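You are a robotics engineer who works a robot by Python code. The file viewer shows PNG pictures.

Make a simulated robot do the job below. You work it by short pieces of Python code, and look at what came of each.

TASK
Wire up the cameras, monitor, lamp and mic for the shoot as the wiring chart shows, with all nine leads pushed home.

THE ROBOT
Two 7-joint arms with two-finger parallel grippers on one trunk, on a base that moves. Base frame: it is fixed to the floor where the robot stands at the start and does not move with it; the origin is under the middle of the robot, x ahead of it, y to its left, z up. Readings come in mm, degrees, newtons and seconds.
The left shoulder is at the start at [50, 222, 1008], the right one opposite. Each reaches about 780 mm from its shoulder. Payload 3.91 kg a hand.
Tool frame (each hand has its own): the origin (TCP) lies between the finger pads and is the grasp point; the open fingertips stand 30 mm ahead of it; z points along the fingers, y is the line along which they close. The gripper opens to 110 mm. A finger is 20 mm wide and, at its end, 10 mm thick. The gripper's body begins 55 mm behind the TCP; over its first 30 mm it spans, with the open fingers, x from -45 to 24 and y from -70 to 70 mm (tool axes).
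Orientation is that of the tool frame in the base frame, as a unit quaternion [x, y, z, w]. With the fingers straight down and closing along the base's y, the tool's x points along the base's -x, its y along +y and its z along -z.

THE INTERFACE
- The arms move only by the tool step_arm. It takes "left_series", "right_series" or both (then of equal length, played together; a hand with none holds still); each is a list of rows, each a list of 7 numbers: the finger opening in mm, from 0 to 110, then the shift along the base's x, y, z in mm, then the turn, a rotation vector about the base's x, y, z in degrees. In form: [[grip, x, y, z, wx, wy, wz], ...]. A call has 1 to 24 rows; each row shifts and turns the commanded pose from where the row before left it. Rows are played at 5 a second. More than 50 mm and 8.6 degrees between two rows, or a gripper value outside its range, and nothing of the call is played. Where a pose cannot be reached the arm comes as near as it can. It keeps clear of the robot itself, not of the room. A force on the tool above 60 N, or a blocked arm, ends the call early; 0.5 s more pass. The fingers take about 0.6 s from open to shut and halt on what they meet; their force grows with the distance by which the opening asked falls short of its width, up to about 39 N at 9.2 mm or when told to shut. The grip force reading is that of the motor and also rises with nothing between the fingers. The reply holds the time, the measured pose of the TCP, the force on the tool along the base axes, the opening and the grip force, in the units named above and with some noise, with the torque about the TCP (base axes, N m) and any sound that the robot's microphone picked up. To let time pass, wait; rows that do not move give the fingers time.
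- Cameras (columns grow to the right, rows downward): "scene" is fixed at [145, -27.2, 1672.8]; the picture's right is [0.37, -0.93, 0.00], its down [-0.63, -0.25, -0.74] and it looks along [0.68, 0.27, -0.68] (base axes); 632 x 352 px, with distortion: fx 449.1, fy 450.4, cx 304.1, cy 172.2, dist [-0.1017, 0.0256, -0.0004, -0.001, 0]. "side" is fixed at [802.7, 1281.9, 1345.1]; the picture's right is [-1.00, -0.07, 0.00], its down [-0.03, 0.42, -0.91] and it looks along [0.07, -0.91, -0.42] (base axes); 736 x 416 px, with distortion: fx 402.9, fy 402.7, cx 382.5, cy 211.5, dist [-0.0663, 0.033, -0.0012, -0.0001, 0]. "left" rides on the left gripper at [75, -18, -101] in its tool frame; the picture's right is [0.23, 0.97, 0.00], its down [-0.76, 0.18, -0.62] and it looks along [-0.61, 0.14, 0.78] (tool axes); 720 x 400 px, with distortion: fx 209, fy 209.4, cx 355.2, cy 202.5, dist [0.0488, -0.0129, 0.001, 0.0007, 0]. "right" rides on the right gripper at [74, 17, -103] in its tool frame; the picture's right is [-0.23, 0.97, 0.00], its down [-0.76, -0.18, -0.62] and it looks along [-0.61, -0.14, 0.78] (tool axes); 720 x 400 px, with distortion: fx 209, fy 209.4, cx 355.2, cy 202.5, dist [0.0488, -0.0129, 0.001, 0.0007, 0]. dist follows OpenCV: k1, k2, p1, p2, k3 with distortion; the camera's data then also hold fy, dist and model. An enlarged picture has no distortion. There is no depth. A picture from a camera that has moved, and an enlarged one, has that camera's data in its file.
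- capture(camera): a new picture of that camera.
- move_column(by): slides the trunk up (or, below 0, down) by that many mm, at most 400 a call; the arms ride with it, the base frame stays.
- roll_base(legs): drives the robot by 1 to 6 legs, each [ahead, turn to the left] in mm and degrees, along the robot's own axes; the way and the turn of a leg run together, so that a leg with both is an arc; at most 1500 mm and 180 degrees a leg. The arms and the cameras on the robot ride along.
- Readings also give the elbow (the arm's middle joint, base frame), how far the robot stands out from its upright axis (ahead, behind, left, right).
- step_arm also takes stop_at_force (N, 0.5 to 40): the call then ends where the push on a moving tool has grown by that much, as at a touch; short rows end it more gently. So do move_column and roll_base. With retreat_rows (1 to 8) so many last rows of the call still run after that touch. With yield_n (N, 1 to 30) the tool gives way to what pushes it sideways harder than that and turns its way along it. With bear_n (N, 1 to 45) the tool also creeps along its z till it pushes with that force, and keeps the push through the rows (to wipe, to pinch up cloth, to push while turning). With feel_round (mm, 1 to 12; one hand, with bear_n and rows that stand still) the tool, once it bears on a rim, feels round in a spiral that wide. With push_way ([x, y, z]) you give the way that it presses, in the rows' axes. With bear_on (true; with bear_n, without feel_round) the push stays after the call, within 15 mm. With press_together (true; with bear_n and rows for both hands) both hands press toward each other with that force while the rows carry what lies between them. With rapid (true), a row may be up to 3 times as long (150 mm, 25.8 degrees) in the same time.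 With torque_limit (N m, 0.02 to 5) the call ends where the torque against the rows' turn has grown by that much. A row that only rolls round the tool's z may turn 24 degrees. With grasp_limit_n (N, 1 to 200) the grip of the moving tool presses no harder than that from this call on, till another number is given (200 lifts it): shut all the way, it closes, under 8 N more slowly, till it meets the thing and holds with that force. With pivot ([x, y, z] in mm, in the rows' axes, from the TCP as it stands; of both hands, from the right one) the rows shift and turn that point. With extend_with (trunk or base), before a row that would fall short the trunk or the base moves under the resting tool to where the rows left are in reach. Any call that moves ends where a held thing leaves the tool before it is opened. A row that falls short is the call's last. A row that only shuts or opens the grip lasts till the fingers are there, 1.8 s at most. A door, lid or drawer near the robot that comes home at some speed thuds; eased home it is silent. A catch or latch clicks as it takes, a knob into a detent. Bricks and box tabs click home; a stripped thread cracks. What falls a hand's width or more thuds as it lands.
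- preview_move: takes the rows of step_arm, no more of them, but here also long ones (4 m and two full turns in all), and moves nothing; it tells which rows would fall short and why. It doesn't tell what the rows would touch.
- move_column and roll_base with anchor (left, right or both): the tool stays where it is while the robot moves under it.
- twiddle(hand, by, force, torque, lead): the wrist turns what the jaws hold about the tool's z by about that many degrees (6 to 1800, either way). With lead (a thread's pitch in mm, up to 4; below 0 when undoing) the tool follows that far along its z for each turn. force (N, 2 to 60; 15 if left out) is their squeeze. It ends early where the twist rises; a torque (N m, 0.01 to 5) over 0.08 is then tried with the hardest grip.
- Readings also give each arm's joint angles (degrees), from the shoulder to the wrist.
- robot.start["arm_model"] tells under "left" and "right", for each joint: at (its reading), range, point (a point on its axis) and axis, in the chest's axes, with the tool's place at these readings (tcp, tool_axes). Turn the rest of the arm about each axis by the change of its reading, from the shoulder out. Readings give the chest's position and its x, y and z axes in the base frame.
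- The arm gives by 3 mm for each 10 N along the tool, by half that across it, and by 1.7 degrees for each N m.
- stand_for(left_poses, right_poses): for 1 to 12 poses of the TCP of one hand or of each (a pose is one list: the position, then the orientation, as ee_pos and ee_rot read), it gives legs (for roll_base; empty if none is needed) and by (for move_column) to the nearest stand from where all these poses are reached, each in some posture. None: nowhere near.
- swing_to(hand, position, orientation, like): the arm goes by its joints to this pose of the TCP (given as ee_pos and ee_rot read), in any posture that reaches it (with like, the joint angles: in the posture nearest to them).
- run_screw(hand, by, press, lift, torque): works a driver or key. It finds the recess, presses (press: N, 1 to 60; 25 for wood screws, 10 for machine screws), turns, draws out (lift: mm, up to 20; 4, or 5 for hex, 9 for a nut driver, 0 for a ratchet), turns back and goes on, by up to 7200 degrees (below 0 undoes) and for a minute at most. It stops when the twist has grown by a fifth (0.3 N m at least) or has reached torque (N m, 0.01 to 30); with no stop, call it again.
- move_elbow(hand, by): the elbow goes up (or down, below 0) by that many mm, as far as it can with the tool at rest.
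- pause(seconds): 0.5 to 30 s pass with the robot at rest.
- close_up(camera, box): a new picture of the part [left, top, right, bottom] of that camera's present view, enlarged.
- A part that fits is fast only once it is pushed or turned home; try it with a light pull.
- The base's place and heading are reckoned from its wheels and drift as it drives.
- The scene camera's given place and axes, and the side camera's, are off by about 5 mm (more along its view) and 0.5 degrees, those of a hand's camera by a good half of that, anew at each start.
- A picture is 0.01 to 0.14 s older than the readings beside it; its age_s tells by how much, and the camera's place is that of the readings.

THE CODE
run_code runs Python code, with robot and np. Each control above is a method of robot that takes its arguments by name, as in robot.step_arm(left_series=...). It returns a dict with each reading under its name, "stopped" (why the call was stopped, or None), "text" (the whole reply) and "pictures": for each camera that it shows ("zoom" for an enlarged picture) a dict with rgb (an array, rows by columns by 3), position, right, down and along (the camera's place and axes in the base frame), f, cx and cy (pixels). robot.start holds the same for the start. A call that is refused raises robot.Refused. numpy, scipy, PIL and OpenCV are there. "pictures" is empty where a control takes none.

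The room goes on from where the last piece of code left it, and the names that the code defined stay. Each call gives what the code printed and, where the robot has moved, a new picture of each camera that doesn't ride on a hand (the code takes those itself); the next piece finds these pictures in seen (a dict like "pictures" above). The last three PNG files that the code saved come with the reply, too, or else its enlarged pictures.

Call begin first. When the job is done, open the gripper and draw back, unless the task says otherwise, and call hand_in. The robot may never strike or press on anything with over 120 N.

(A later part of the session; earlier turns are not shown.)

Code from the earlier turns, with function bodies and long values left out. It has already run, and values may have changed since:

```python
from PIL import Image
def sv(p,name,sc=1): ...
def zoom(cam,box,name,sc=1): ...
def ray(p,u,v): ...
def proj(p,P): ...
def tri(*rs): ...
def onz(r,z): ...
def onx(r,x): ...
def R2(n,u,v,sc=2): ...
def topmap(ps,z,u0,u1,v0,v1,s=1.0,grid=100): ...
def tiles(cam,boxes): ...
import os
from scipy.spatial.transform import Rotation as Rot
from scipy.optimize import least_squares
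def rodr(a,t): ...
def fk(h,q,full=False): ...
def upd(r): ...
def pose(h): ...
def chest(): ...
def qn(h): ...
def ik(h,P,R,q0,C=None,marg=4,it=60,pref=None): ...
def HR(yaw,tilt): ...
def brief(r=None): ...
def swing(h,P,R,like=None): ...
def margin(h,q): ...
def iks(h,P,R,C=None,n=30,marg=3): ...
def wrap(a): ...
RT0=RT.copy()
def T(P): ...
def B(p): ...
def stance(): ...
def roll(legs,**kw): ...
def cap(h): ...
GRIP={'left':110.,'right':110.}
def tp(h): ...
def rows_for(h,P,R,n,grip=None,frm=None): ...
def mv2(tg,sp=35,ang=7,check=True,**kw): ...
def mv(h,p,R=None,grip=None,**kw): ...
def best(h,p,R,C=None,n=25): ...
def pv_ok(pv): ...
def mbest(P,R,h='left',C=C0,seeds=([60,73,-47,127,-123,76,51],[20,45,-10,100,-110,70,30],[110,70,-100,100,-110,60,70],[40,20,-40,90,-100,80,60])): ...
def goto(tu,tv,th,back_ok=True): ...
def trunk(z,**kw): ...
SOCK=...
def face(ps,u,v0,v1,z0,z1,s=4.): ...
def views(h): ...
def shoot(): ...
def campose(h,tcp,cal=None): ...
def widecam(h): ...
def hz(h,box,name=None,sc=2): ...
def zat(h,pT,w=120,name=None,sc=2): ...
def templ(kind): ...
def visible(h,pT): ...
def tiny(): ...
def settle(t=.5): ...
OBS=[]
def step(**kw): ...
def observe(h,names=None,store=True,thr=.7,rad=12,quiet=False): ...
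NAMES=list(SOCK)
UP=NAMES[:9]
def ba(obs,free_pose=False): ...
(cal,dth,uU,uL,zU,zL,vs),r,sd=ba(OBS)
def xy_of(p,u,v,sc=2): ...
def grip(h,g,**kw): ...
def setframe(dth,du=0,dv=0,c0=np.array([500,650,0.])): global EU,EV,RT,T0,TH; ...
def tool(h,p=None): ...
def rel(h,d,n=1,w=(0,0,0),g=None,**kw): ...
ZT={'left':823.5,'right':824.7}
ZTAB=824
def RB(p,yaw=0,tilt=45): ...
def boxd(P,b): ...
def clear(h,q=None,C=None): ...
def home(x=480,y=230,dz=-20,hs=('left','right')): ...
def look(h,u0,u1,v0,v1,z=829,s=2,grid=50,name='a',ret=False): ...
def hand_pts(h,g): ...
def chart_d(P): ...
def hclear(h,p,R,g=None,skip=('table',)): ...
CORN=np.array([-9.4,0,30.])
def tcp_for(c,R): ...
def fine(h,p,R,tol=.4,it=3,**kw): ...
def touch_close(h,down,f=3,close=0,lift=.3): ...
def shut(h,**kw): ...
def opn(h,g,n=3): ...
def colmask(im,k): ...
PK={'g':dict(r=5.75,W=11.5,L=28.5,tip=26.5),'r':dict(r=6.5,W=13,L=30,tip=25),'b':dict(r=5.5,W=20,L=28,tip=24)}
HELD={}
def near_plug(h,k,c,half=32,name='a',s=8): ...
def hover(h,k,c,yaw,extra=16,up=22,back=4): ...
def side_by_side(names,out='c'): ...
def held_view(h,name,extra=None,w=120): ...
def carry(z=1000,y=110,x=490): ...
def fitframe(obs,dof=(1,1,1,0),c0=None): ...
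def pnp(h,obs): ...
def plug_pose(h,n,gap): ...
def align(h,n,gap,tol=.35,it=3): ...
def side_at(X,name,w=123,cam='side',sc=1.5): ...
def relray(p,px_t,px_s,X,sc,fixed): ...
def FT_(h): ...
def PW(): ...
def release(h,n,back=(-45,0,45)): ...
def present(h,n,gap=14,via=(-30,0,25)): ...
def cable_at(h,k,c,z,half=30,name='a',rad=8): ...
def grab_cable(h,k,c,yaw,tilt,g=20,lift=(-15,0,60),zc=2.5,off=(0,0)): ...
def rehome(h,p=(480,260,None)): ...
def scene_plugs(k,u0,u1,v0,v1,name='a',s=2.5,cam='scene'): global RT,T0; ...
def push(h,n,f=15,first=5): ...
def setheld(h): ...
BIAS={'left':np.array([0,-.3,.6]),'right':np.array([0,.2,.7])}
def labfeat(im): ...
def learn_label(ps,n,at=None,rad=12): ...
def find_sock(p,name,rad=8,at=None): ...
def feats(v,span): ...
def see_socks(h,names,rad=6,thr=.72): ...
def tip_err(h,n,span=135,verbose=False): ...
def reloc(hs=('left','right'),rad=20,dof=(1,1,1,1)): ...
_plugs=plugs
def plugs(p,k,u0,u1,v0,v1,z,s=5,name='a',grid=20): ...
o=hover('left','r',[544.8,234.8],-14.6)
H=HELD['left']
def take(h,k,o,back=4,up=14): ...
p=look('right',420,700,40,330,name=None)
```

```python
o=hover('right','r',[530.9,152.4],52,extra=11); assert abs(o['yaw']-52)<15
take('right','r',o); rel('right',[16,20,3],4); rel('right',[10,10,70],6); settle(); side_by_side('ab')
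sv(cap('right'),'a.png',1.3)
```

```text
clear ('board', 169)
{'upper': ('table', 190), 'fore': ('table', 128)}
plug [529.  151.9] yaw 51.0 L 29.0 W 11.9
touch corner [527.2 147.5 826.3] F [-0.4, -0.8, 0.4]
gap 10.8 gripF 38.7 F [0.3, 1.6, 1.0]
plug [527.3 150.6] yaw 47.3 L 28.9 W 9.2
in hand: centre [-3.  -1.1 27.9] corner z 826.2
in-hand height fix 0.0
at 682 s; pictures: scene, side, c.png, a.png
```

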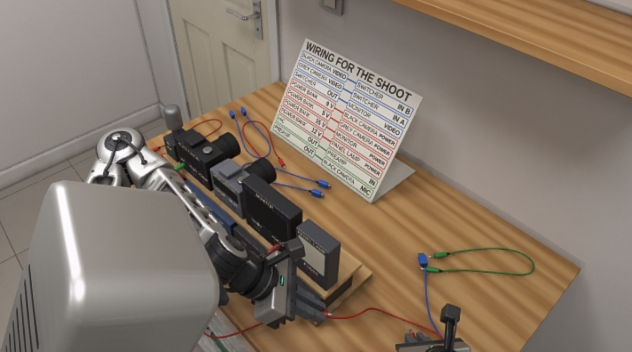

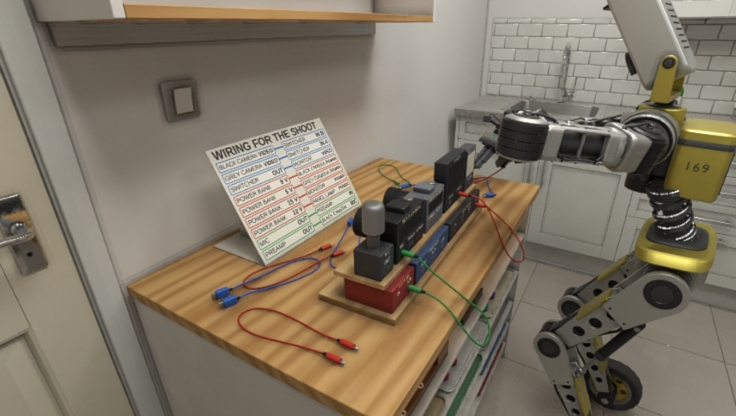

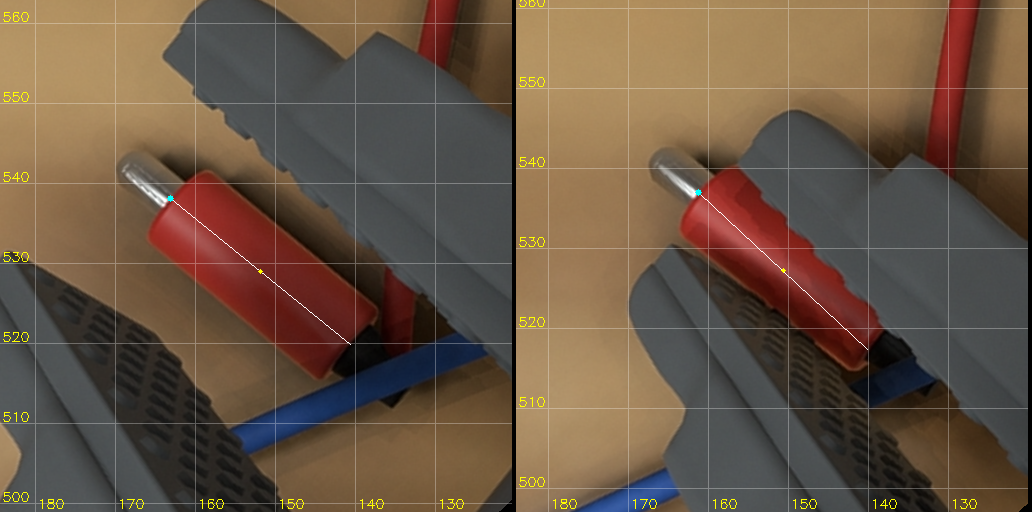

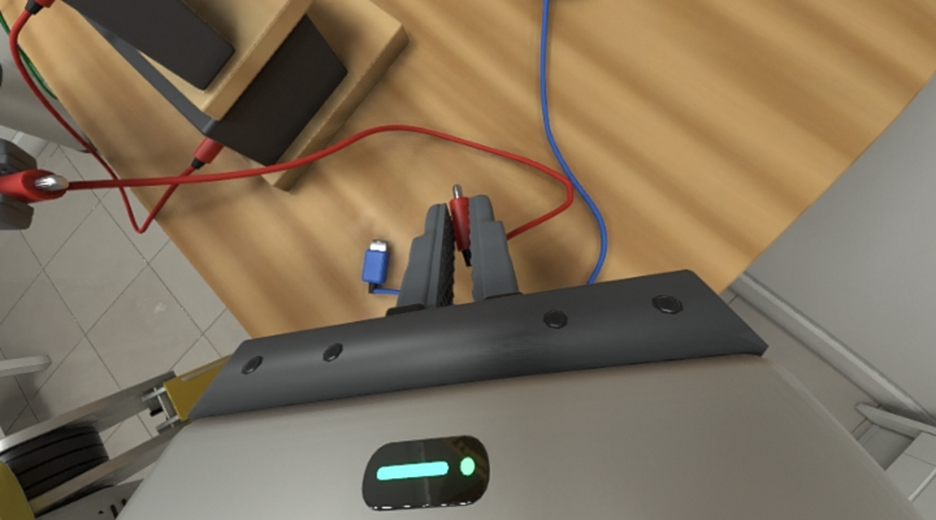

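```python
mv2({'right':([520,110,1080],HR(15,45)),'left':([450,310,1080],HR(-30,45))},sp=14)
roll([[0,10],[-150,0]]); carry(z=1020); goto(-125,430,0); trunk(1030); settle(); reloc(); print(stance()); brief()
side_at([420,450,850],'a',w=160,sc=1.2)
```

```text
stance [-125.5  436.6    0.6]
reloc [-0.03  0.04  1.25 -0.77] n 17 good 13
(np.float64(-125.6), np.float64(435.0), np.float64(0.6))
l: [575.1 324.8 941.3] F[-0.6  1.1  0. ] gap 10.0 q[ 109   37 -102  119 -122   78   88]
r: [476.6 127.4 940. ] F[ 0.6 -0.4 -0.4] gap 10.8 q[  74   34  -62  120 -138  100   68]
base [83.6, 447.5, -26.3] out [520.0, 293.0, 450.0, 442.0] chest [85.6, 446.1, 1028.9] t=701.5
at 702 s; pictures: scene, side, a.png
```

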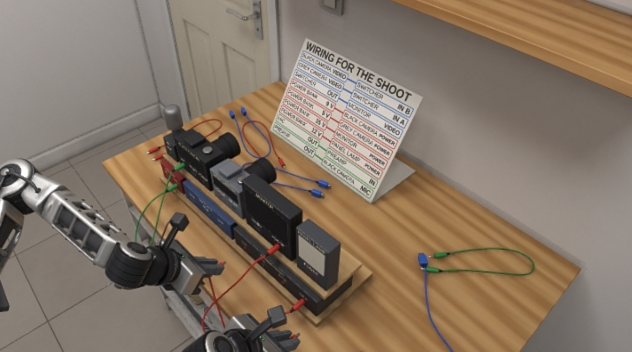

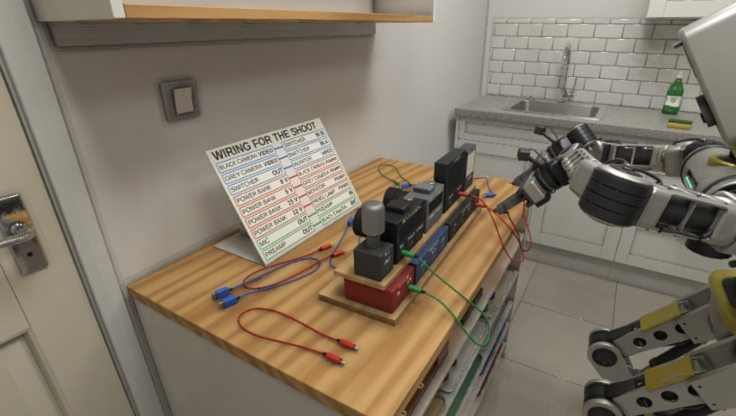

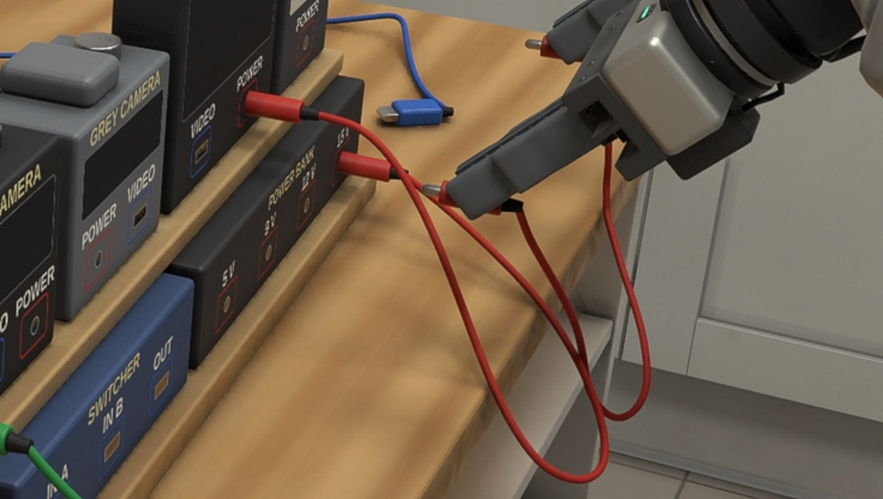

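```python
def sidecrop(n,name='b',w=220,hh=130,sc=3.6):
    side_at(np.array(SOCK[n][:3])-[7,6,2.5],name); im=Image.open(name+'.png'); cx,cy=im.width/2,im.height/2
    im.crop((cx-w/2,cy-hh/2,cx+w/2,cy+hh/2)).resize((int(w*sc),int(hh*sc)),Image.BICUBIC).save(name+'.png')
mv2({'left':([365,460,945],HR(0,45)),'right':([375,240,935],HR(0,45))},sp=15)
present('left','12V',gap=18); e=align('left','12V',3,tol=.5,it=2); held_view('left','a',w=200); sidecrop('12V'); 
Image.open('a.png').resize((720,400)).save('a.png'); side_by_side('ab')
```

```text
tip-socket [-15.41  -1.08   3.98] ypr [ 0.1 -0.2 -0.1] corr [-1.3  2.2  0.5] res 0.64 sdz 0.32 n 8 
tip-socket [-4.11  0.64 -0.22] ypr [ 0.1 -0.2 -0.1] corr [-0.5  2.4  0.8] res 0.67 sdz 0.26 n 8 
tip-socket [-3.38 -0.01 -0.27] ypr [ 0.2 -0.2 -0.1] corr [-0.3  2.7  0.9] res 0.75 sdz 0.26 n 8
at 709 s; pictures: scene, side, c.png
```

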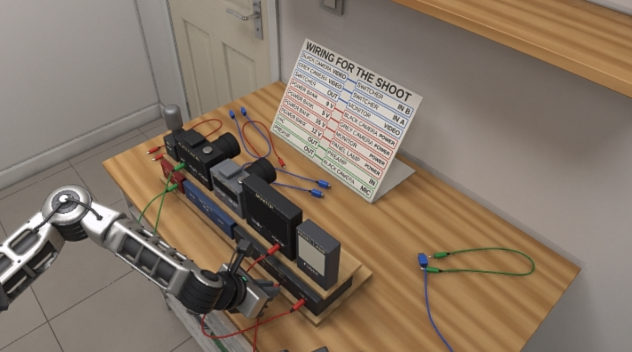

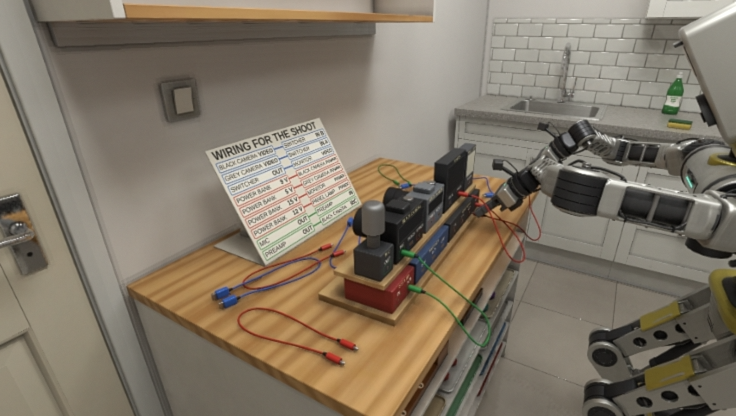

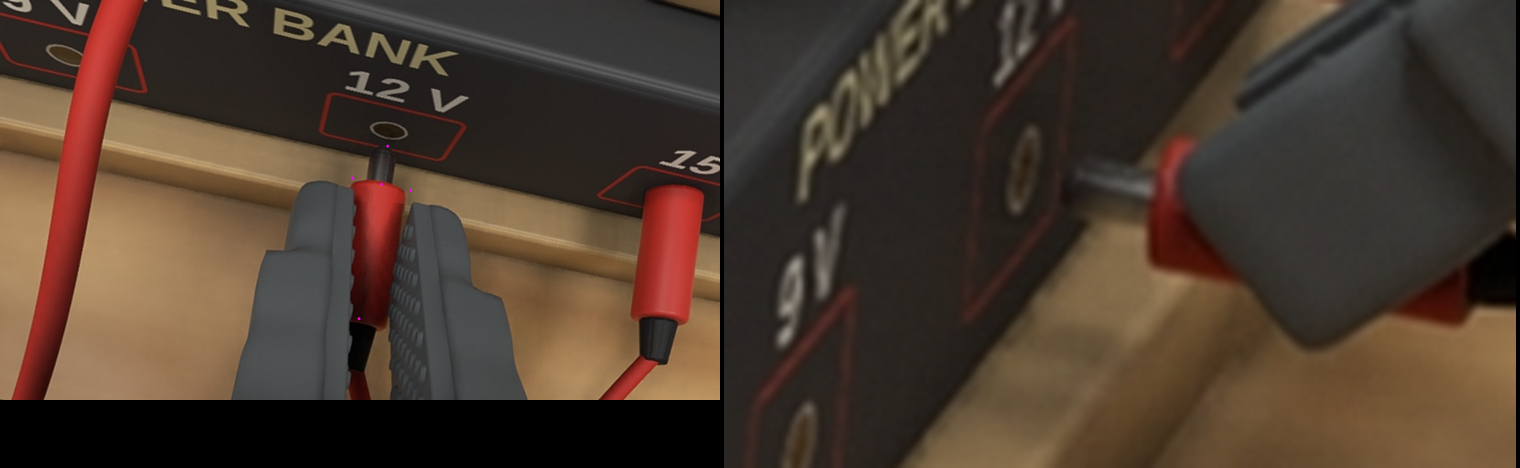

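```python
def insert(h,n,tries=(0,1.2,-1.2),f=15):
    b0=BIAS[h].copy()
    for dz in tries:
        BIAS[h]=b0+[0,0,dz]; align(h,n,3,tol=.5,it=3)
        ok=push(h,n,f)
        e=LAST['e']
        if e[0]>2.5: BIAS[h]=b0; print('RESULT',n,'snap' if ok else 'NO SNAP','dz',dz); return ok
        rel(h,[-3,0,0],2)
    BIAS[h]=b0; return False
LAST={}
_te=tip_err
def tip_err(h,n,**kw):
    e,P,R=_te(h,n,**kw); LAST['e']=e; return e,P,R
BIAS['left'][2]=.8
ok=insert('left','12V')
if ok:
    release('left','12V'); mv('left',[370,640,1000],HR(0,45))
    present('right','lamp',gap=18); e=align('right','lamp',3,tol=.5,it=2); held_view('right','a',w=200); sidecrop('lamp')
    Image.open('a.png').resize((720,400)).save('a.png'); side_by_side('ab')
```

```text
tip-socket [-3.4  -0.05 -0.51] ypr [ 0.2 -0.1 -0.1] corr [-0.4  2.7  0.8] res 0.73 sdz 0.29 n 8 
tip-socket [-2.71  0.64 -0.53] ypr [ 0.1 -0.2 -0.1] corr [-0.3  3.3  1. ] res 0.67 sdz 0.29 n 8 
tip-socket [-3.36 -0.03  0.44] ypr [ 0.2 -0.2 -0.1] corr [-1.3  2.5  0.1] res 0.64 sdz 0.28 n 8 
tip-socket [ 3.29 -0.35  0.08] ypr [ 0.2 -0.4 -0. ] corr [-0.9  3.6  1.5] res 0.71 sdz 0.27 n 8 
F [-2.5  1.3 -1.9]
  > heard: snap
tip-socket [ 9.94 -0.43 -0.09] ypr [-0.  -0.7  0. ] corr [-1.9  1.7 -0. ] res 0.74 sdz 0.23 n 6 
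F [-15.    4.6  -1.3]
RESULT 12V snap dz 0
F before opening [-3.3  0.7 -2.4]
tip-socket [-16.45  -1.17   3.98] ypr [0.1 0.2 0. ] corr [-0.2 -2.6  1.1] res 0.1 sdz 0.46 n 4 
tip-socket [-6.35 -0.57  1.76] ypr [-0.   0.  -0.2] corr [-0.6 -1.7  0.1] res 0.03 sdz 0.48 n 3 
tip-socket [-2.82  0.22 -0.5 ] ypr [ 0.   0.  -0.2] corr [ 0.1 -2.4  0.6] res 0.06 sdz 0.49 n 3
at 733 s; pictures: scene, side, c.png
```

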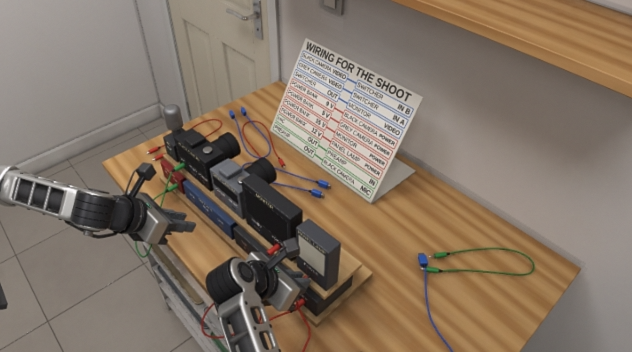

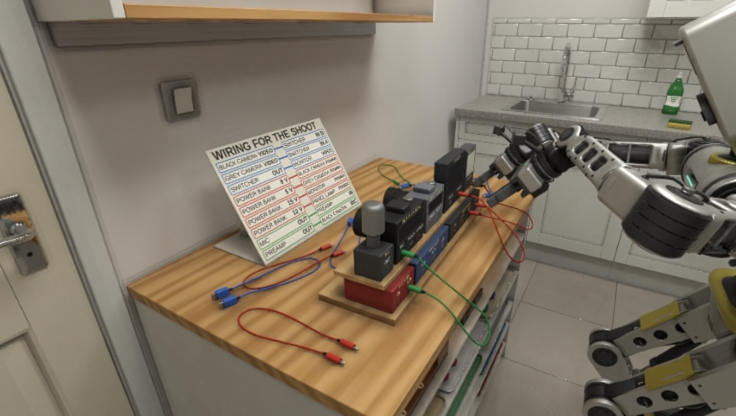

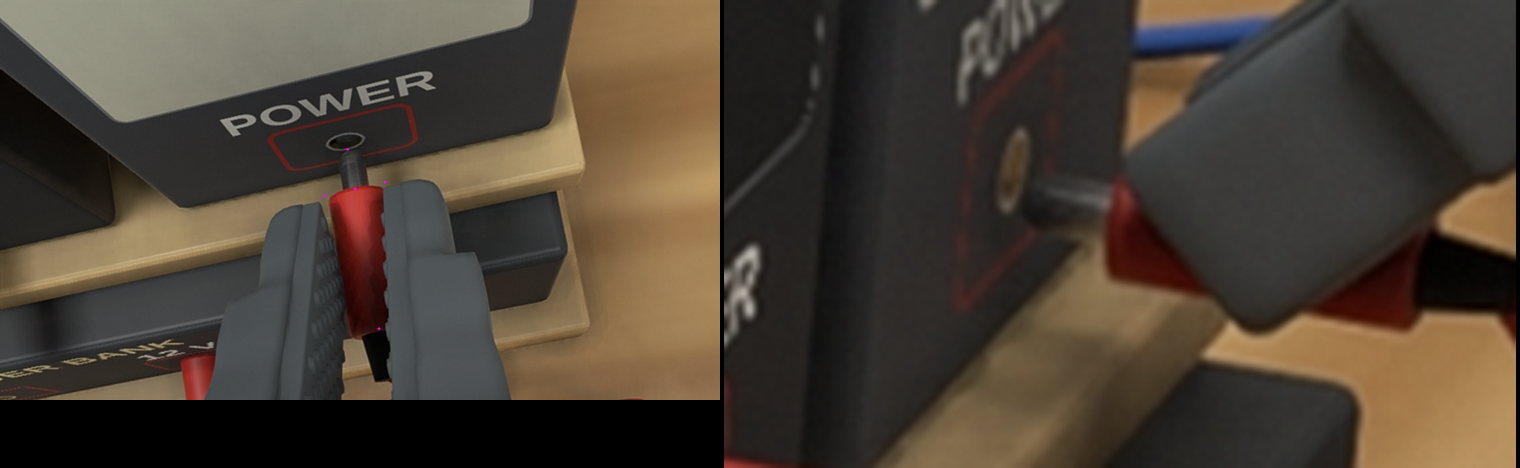

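```python
BIAS['right'][2]=2.9
ok=insert('right','lamp')
if ok:
    release('right','lamp'); mv('right',[370,260,1040],HR(0,45)); BIAS['right'][2]=.7
    side_at([470,450,880],'a',w=123,sc=1.2)
```

```text
tip-socket [-2.01 -0.63 -1.76] ypr [ 0.  -0.  -0.2] corr [-0.4 -1.5  0.5] res 0.06 sdz 0.49 n 3 
tip-socket [-2.64  0.35 -1.53] ypr [ 0.   0.  -0.3] corr [-1.6 -0.9 -0.1] res 0.0 sdz 1.49 n 1 
tip-socket [-3.73 -0.43  0.26] ypr [-0.   0.  -0.2] corr [ 0.  -2.6  1.3] res 0.06 sdz 0.5 n 3 
tip-socket [ 2.75 -0.16  0.44] ypr [-0.1 -0.3 -0.3] corr [-0.9 -1.5  0.6] res 0.08 sdz 0.48 n 3 
F [ 1.5 -0.1  0.8]
  > heard: snap
tip-socket [8.89 0.04 0.04] ypr [ 0.2 -1.3 -0.3] corr [-0.9 -1.3 -0.2] res 0.0 sdz 1.44 n 1 
F [-17.2  -3.6  -0.3]
RESULT lamp snap dz 0
F before opening [-4.9 -2.6 -0.1]
at 749 s; pictures: scene, side, a.png
```

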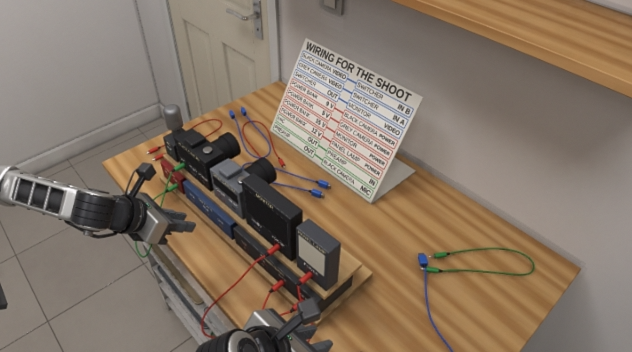

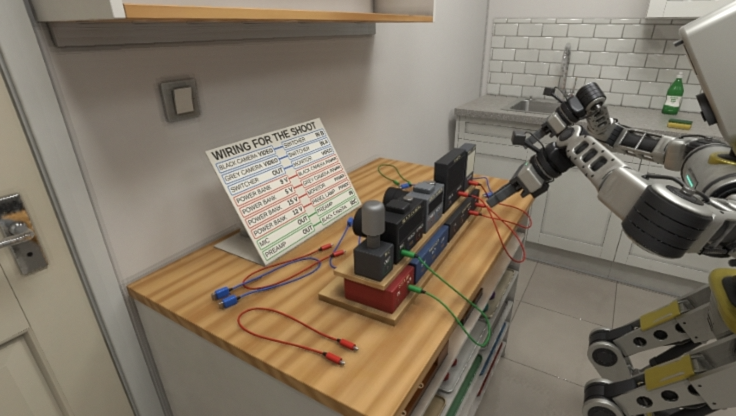

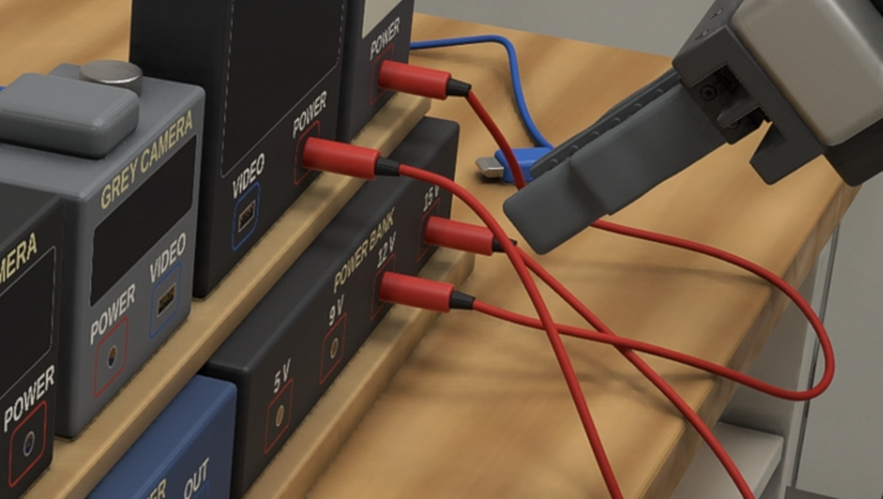

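```python
home(dz=20); trunk(1110); goto(15,250,0)
mv('right',[520,170,1110],HR(10,48),110); settle()
p=look('right',400,900,20,380,name=None); pl=plugs(p,'b',400,900,20,380,ZTAB+6,s=1.8,grid=50)
```

```text
stance [ 21.9 250.4   0.9]
plug [775.6 291.5] yaw 46.0 L 31.7 W 18.9
at 761 s; pictures: scene, side, a.png
```

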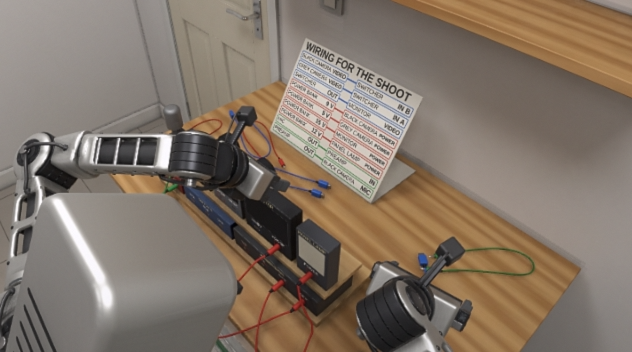

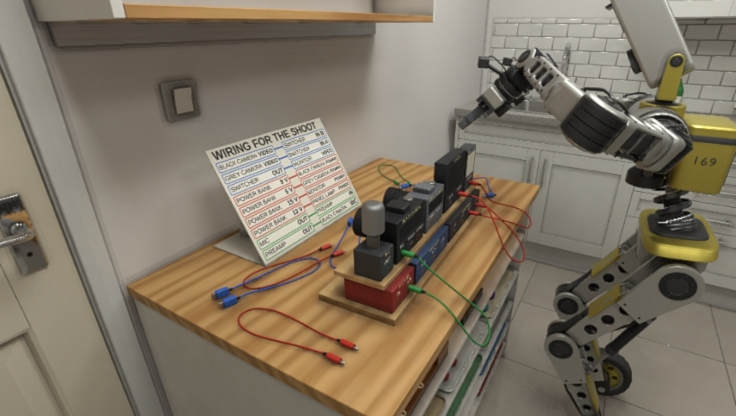

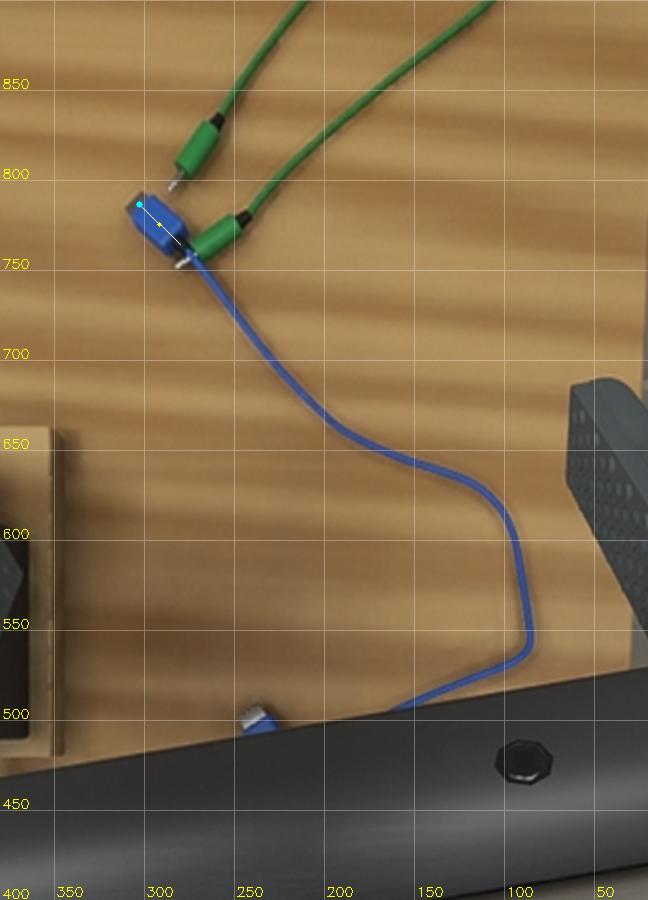

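```python
trunk(1080)
grab_cable('right','b',[720,245],34,48,g=20,lift=(5,3,65)); os.remove('a.png')
rel('right',[-60,-45,0],8); rel('right',[-55,-40,-60],8); opn('right',24); rel('right',[-10,-8,60],3)
mv('right',[590,170,980],HR(25,45),90); settle()
p=look('right',560,800,80,340,name=None); pl=plugs(p,'b',560,800,80,340,ZTAB+6,s=2.5,grid=50)
```

```text
clear ('shelf', 79)
{'upper': ('table', 128), 'fore': ('table', 138)}
{'upper': ('table', 106), 'fore': ('table', 116)}
cable [718.1 247.6] dir 38.5
touch corner [717.9 249.  826. ] F [-1.0, 0.3, 0.3]
gap 2.2 gripF 39.1 F [0.0, 1.7, 1.3]
gap after lift 2.1 [-0.2 -0.9  0.3]
plug [666.9 207.9] yaw 33.3 L 30.3 W 18.5
at 782 s; pictures: scene, side, a.png
```

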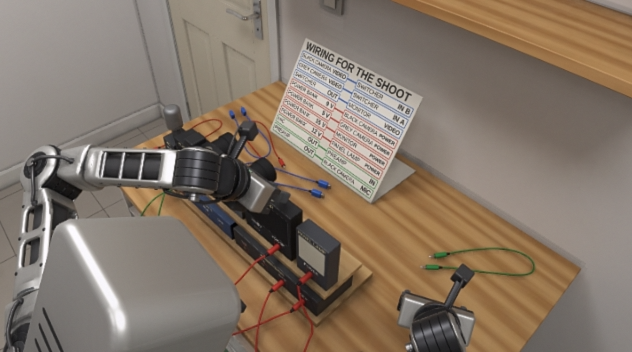

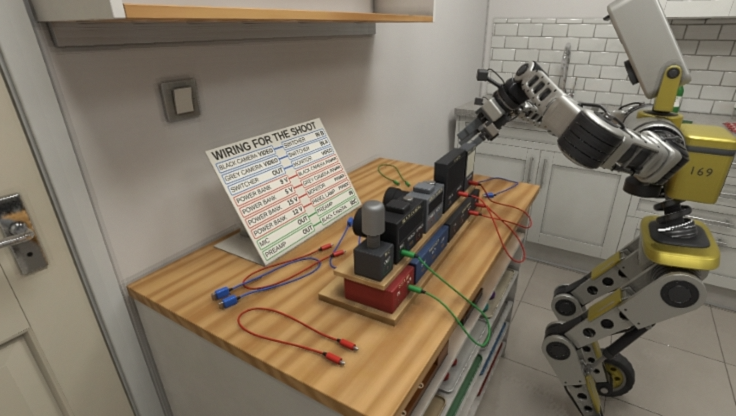

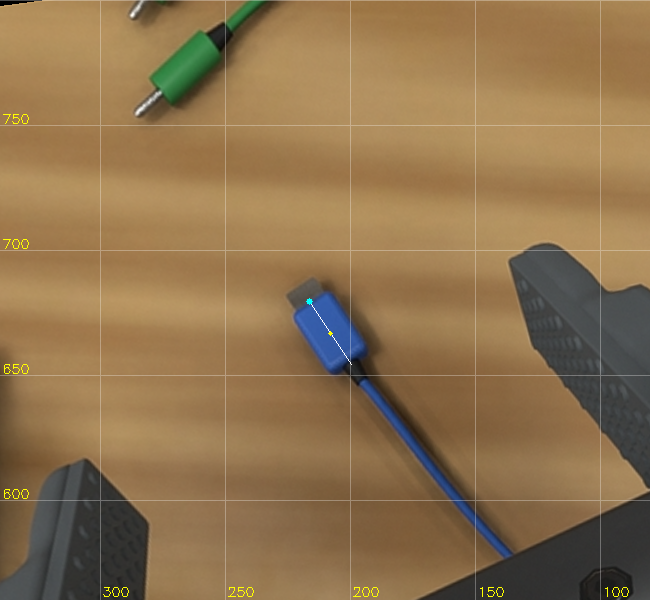

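```python
PK['b']=dict(r=5.5,W=18,L=28,tip=23)
mv('right',[540,-60,1050],HR(10,45),36)
mv('left',[460,260,1090],HR(10,45),70); mv('left',[455,205,960],HR(30,45)); settle()
p=look('left',440,550,170,290,name=None); pl=plugs(p,'b',440,550,170,290,ZTAB+5.5,s=4,name=None); o=pl[0]
o=hover('left','b',o['c'],o['yaw']); brief()
```

```text
plug [491.  227.8] yaw 33.6 L 28.6 W 18.7
clear ('board', 86)
{'upper': ('mon', 105), 'fore': ('mon', 105)}
plug [490.7 227.7] yaw 33.8 L 28.4 W 18.6
l: [520.8 -18.5 874.2] F[-0.2  0.4 -0.5] gap 34.1 q[  99  -10 -113   89 -114   96  133]
r: [ 453.1 -296.9 1048.5] F[-0.1  0.8  0.6] gap 36.1 q[  71   68  -47  111 -110   77   29]
base [131.4, 216.0, -26.0] out [543.0, 293.0, 293.0, 564.0] chest [131.8, 213.8, 1082.8] t=790.0
at 790 s; pictures: scene, side, a.png
```

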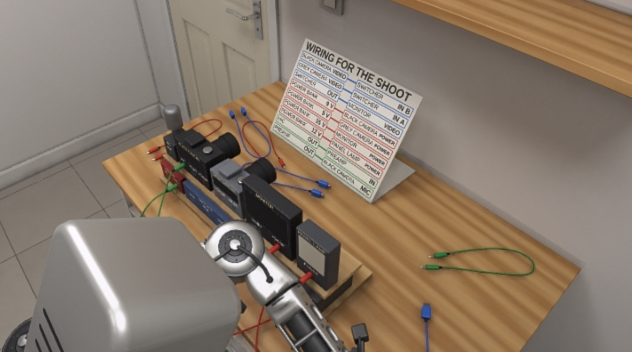

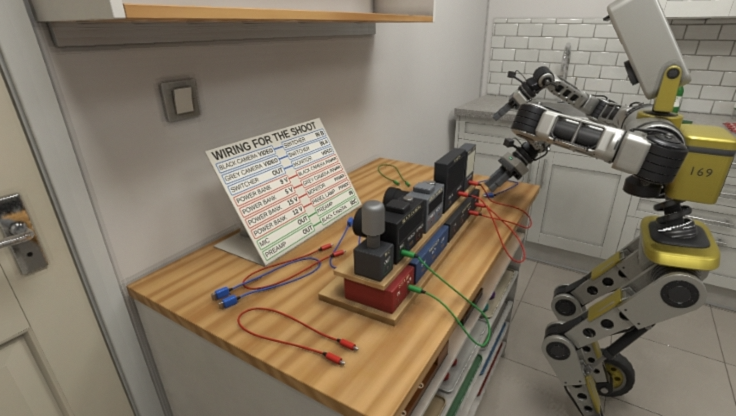

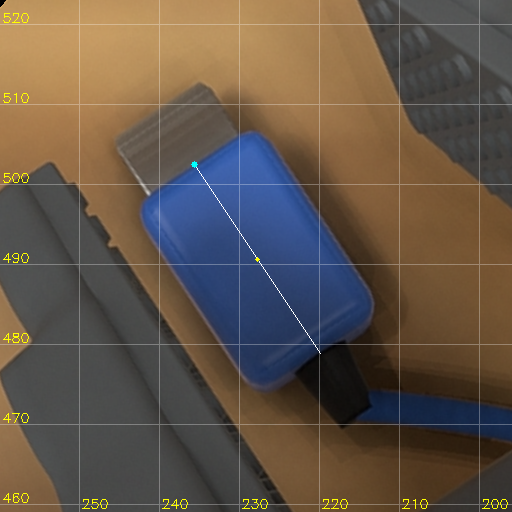

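```python
PK['b']['tip']=22.7
take('left','b',o); rel('left',[0,0,70],5); mv('left',[440,270,1000],HR(0,45),sp=15); mv('left',[430,335,1010],HR(-40,45),sp=15)
mv('right',[600,160,980],HR(25,45),70); settle()
p=look('right',600,740,140,280,name=None); pl=plugs(p,'b',600,740,140,280,ZTAB+5.5,s=4,name=None); o=pl[0]
os.rename('b.png','d.png')
o=hover('right','b',o['c'],o['yaw']); take('right','b',o); rel('right',[-30,-20,70],5); side_by_side('dab')
```

```text
touch corner [488.3 227.4 823.7] F [-0.2, -0.3, -0.1]
gap 17.5 gripF 39.1 F [-0.6, 1.5, 2.5]
plug [490.1 227.1] yaw 36.8 L 29.1 W 17.4
in hand: centre [-3.2  0.9 28.4] corner z 822.3
in-hand height fix 0.0
plug [668.3 207.7] yaw 33.2 L 30.2 W 18.7
clear ('board', 106)
{'upper': ('table', 107), 'fore': ('table', 110)}
plug [667.4 208.4] yaw 33.3 L 28.5 W 18.6
touch corner [664.2 205.5 824.3] F [0.5, 0.4, 0.4]
gap 17.4 gripF 39.2 F [1.0, 1.4, 3.2]
plug [666.8 208.4] yaw 30.7 L 29.3 W 17.5
in hand: centre [-2.  -1.  29.7] corner z 824.0
in-hand height fix 0.0
at 817 s; pictures: scene, side, c.png
```

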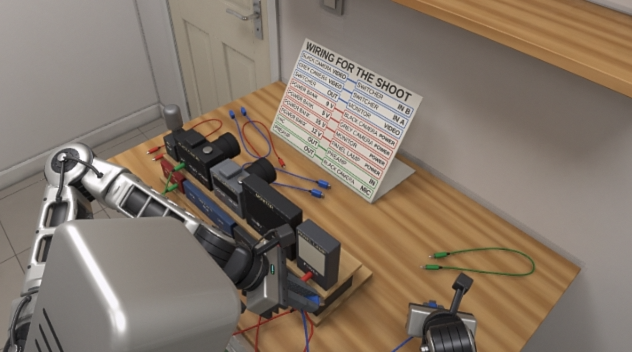

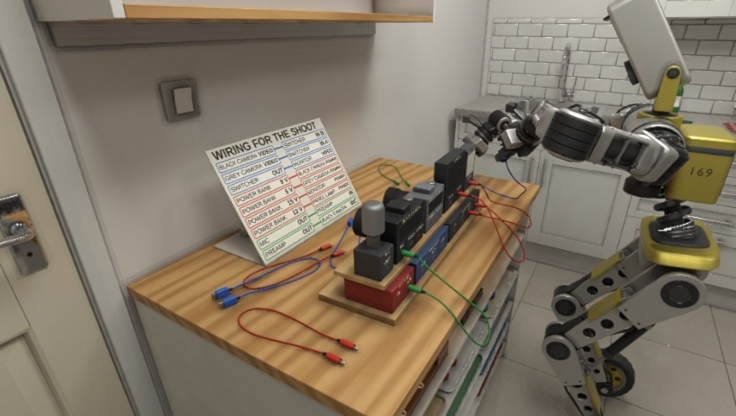

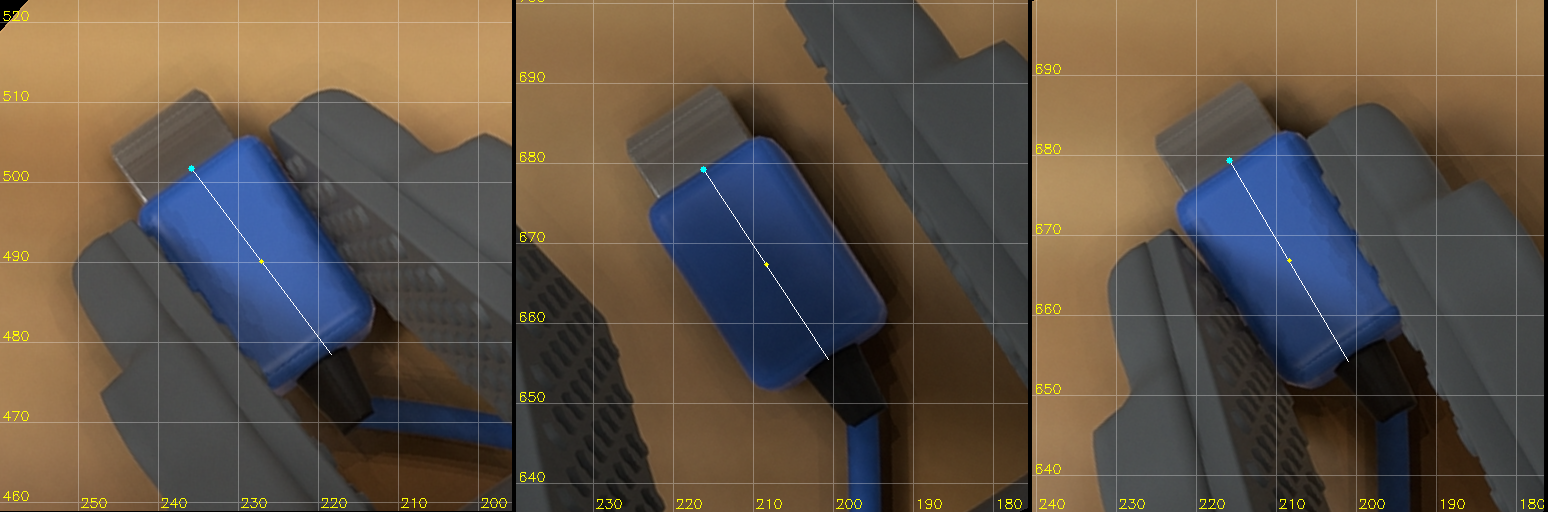

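```python
def travel(v):
    mv2({'right':([520,110,1080],HR(15,45)),'left':([450,310,1080],HR(-30,45))},sp=14)
    u,_,hd=stance(); roll([[0,-hd],[-125-u,0]] if abs(hd)>2 else [[-125-u,0]]); carry(z=1030); goto(-125,v,0); trunk(1030); settle(); reloc(); print(stance())
def check(h,n,w=200):
    held_view(h,'a',w=w); sidecrop(n); Image.open('a.png').resize((720,400)).save('a.png'); side_by_side('ab')
travel(620)
mv2({'left':([365,675,950],HR(0,45)),'right':([365,450,960],HR(0,45))},sp=15)
present('left','sw_out',gap=18); e=align('left','sw_out',3,tol=.5,it=2); check('left','sw_out')
```

```text
stance [-1.249e+02  6.237e+02 -3.000e-01]
reloc [ 0.2  -9.13  5.13  1.11] n 21 good 20
(np.float64(-115.8), np.float64(620.8), np.float64(-0.5))
tip-socket [-14.41  -0.46   2.  ] ypr [-0.5 -0.1  0.1] corr [-0.5  2.9  0.7] res 0.27 sdz 0.19 n 10 
tip-socket [-4.5  -0.86  0.1 ] ypr [ 0.  -0.2  0.1] corr [-0.1  1.9 -0.4] res 0.26 sdz 0.16 n 10 
tip-socket [-3.4   0.19  0.11] ypr [ 0.  -0.2  0.1] corr [-0.4  1.5 -0.2] res 0.24 sdz 0.18 n 9
at 843 s; pictures: scene, side, c.png
```

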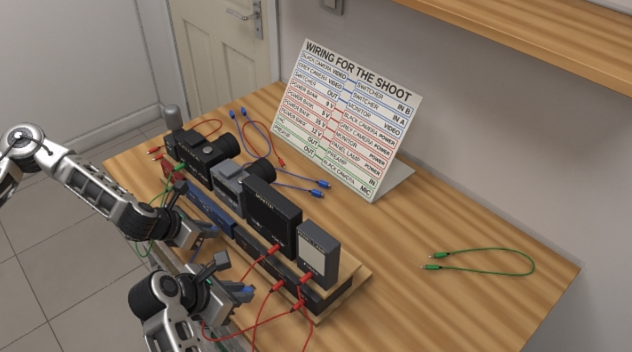

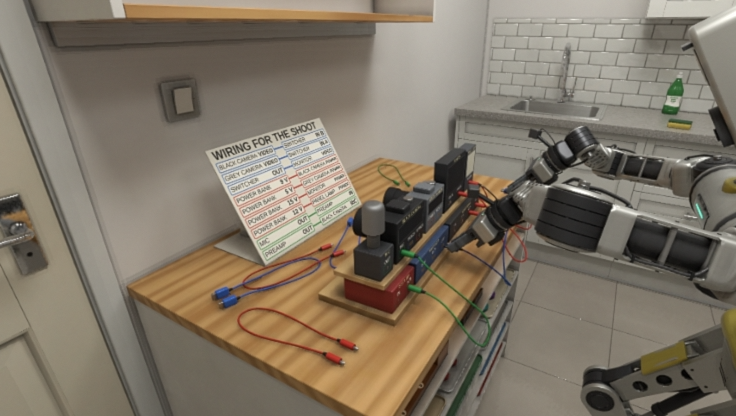

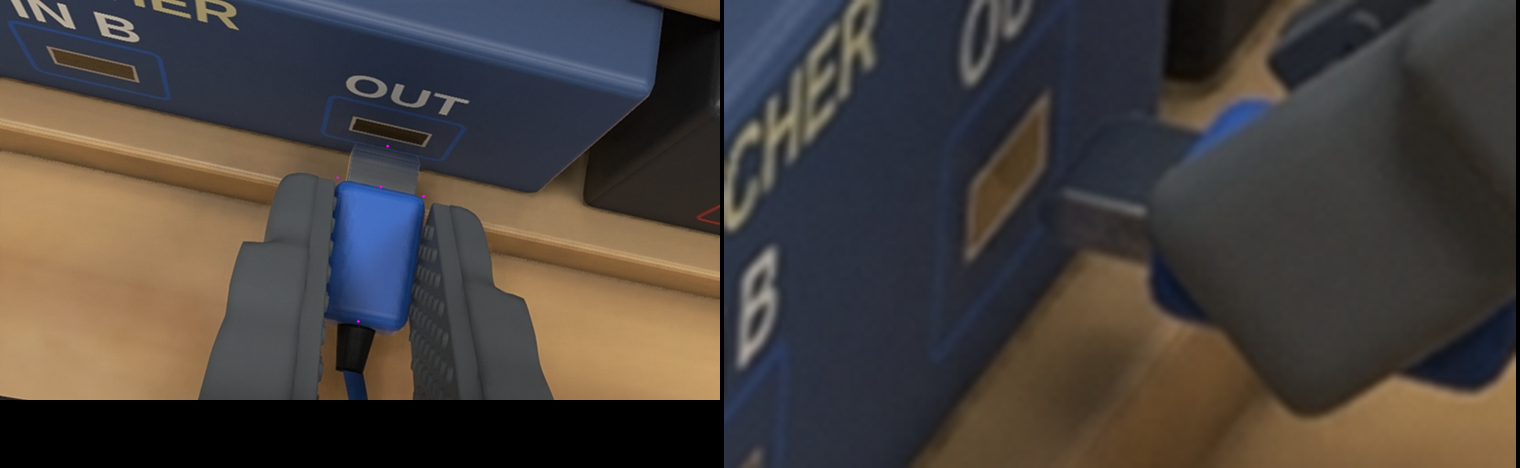

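```python
# group the first observations into views
views_=[]; 
for o in OBS:
    if views_ and views_[-1][0]['h']==o['h'] and np.linalg.norm(views_[-1][0]['tcp'][0]-o['tcp'][0])<3: views_[-1].append(o)
    else: views_.append([o])
print([len(v) for v in views_])
RTa=RT0@Rot.from_euler('z',dth,degrees=True).as_matrix()
def vpose(v):
    c=campose(v[0]['h'],v[0]['tcp']); M=RTa.T@np.stack([c['right'],c['down'],c['along']],1)
    # place by the present model
    Xs=np.array([SOCK[o['n']][:3] for o in v]); xy=np.array([o['xy'] for o in v])
    s=least_squares(lambda t:(((Xs-t)@M)[:,:2]/((Xs-t)@M)[:,2:]-xy).ravel(),Xs.mean(0)+[-100,0,150]); return s.x,M
VP=[vpose(v) for v in views_]
v0=np.array([SOCK[n][1] for n in NAMES])
def unp(x): return x[0],x[1],x[2:20],x[20:].reshape(-1,6)
def res(x):
    du,dz,vs_,ps=unp(x); r=[]
    for v,(t,M),p in zip(views_,VP,ps):
        Xs=np.array([[512,vs_[NAMES.index(o['n'])],926.8] if o['n'] in UP else [512-du,vs_[NAMES.index(o['n'])],926.8-dz] for o in v]); c=(Xs-t-p[:3])@(Rot.from_rotvec(np.radians(p[3:])).as_matrix()@M)
        r+=list(((c[:,:2]/c[:,2:]-[o['xy'] for o in v])*c[:,2:]).ravel()/.08)+list(p[3:]/.35)+list(p[:3]/20)
    r+=[(vs_[NAMES.index('5V')]-vs_[NAMES.index('15V')]-190.9*.995)/.05,(vs_[NAMES.index('9V')]-525.9)/.05]
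    return np.array(r)
s=least_squares(res,np.r_[24.5,66.7,v0,np.zeros(6*len(views_))],loss='soft_l1'); du_,dz_,vs_,ps_=unp(s.x)
print(round(du_,2),round(dz_,2),dict(zip(NAMES,vs_.round(1).tolist()))); print((vs_-v0).round(1)); print(np.abs(res(s.x)).mean(),ps_.round(1))
```

```text
[11, 8, 5, 4, 10, 5, 7, 6]
24.71 66.33 {'mic_out': 917.7, 'bc_mic': 854.3, 'bc_vid': 810.7, 'bc_pow': 767.1, 'gc_pow': 698.8, 'gc_vid': 649.3, 'mon_vid': 568.4, 'mon_pow': 499.2, 'lamp': 403.1, 'pre_in': 918.8, 'pre_out': 871.2, 'inA': 795.9, 'inB': 736.4, 'sw_out': 677.1, '5V': 589.1, '9V': 525.9, '12V': 462.5, '15V': 399.2}
[ 0.3  0.2  0.1  0.4  0.2 -0.3 -0.3  0.2  0.9  0.1  0.2  0.1 -0.  -0.1
 -0.1  0.   0.4  0.9]
0.20520951924786685 [[-0.4  1.  -0.4 -0.2 -0.1 -0.1]
 [ 1.2  0.3 -0.4  0.   0.1  0.1]
 [ 0.   0.6 -0.5 -0.2  0.  -0. ]
 [ 1.1  0.8 -1.2  0.1 -0.   0.1]
 [-0.2  1.1  0.2 -0.1 -0.  -0.2]
 [ 0.8 -0.1 -0.6  0.1 -0.   0.2]
 [-0.1  0.4  0.2 -0.1  0.  -0.1]
 [ 0.9  0.4 -1.5  0.2 -0.   0. ]]
at 843 s; pictures: none, as the robot has not moved
```

```python
BIAS['left'][2]=-1.3; e=align('left','sw_out',3,tol=.45,it=3); check('left','sw_out')
```

```text
tip-socket [-3.45  0.18  2.27] ypr [ 0.1 -0.2  0.1] corr [-0.5  1.5 -0.1] res 0.31 sdz 0.18 n 9 
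tip-socket [-2.77 -0.56  0.17] ypr [ 0.  -0.1  0.2] corr [-0.6  1.9 -0.4] res 0.24 sdz 0.24 n 8 
tip-socket [-2.72 -0.52  0.23] ypr [ 0.1 -0.1  0.2] corr [-0.6  1.9 -0.5] res 0.19 sdz 0.23 n 8
at 846 s; pictures: scene, side, c.png
```

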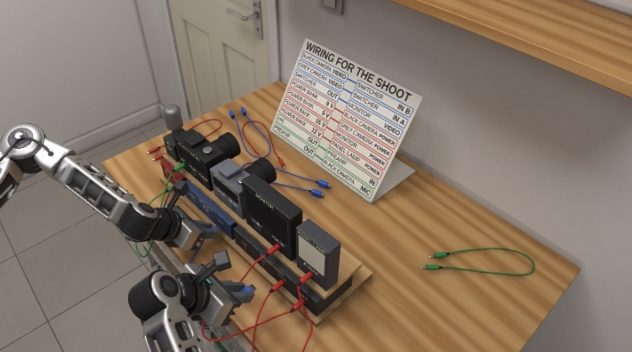

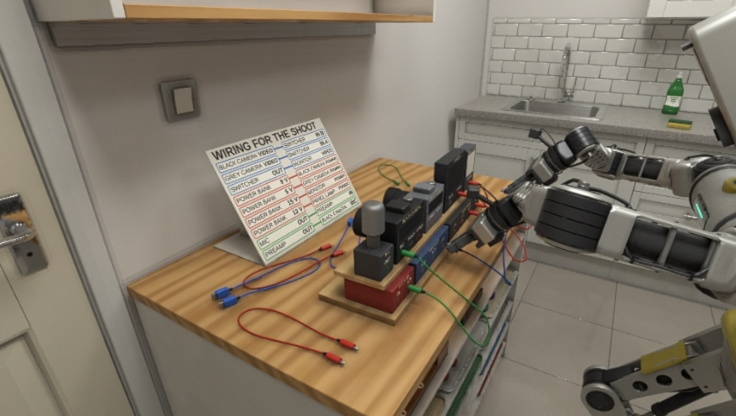

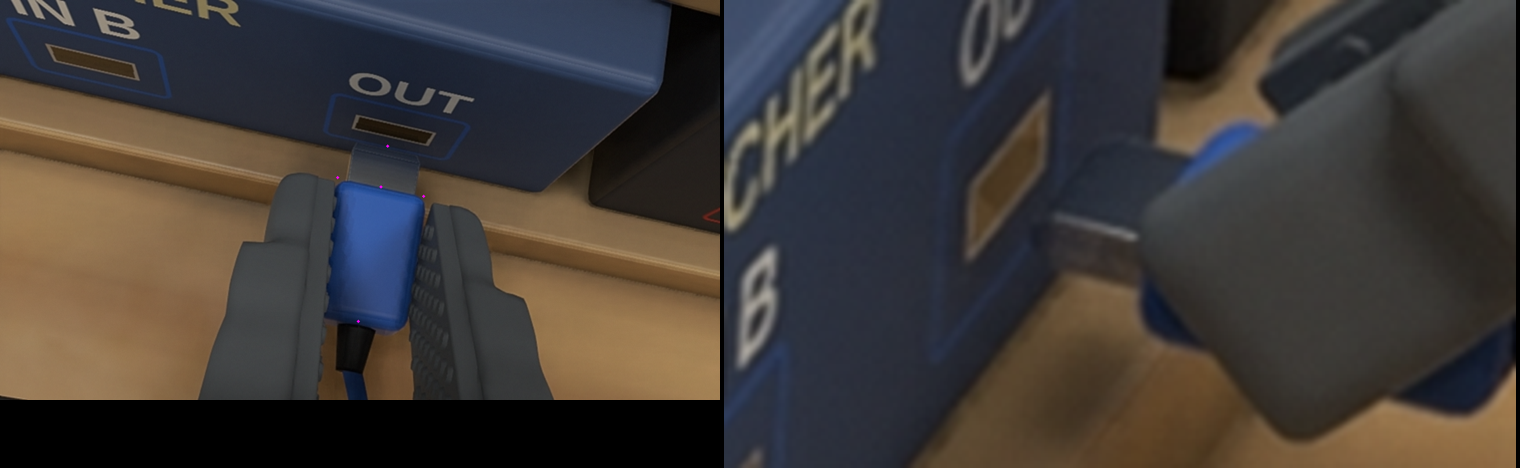

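```python
def align(h,n,gap,tol=.35,it=3):
    for i in range(it+1):
        settle(); e,P,R=tip_err(h,n); d=-e-[gap,0,0]
        if (np.hypot(d[1],d[2])<tol and abs(d[0])<1.5) or i==it: break
        rel(h,d,max(1,int(np.ceil(np.linalg.norm(d)/4))))
    return e
ok=insert('left','sw_out',tries=(0,)); held_view('left','a',w=160); Image.open('a.png').resize((720,400)).save('a.png')
```

```text
tip-socket [-2.82  0.85  0.05] ypr [ 0.1 -0.2  0.1] corr [-1.1  1.6  0.4] res 0.2 sdz 0.24 n 8 
tip-socket [-2.84 -0.58 -0.04] ypr [ 0.  -0.1  0.1] corr [ 0.1  1.6 -0.6] res 0.3 sdz 0.16 n 10 
tip-socket [-3.57  0.15  0.  ] ypr [ 0.  -0.2  0.1] corr [0.4 1.8 0.3] res 0.32 sdz 0.16 n 10 
tip-socket [3.9  0.19 0.39] ypr [ 0.  -0.1  0.1] corr [ 0.3  0.7 -0.9] res 0.28 sdz 0.13 n 10 
F [ 0.2 -0.7 -0.1]
  > heard: snap
tip-socket [10.66 -0.46  0.44] ypr [ 0.  -0.6  0.2] corr [-1.1  0.8  0.2] res 0.39 sdz 0.13 n 9 
F [-13.2   1.2   2.5]
RESULT sw_out snap dz 0
at 854 s; pictures: scene, side, a.png
```

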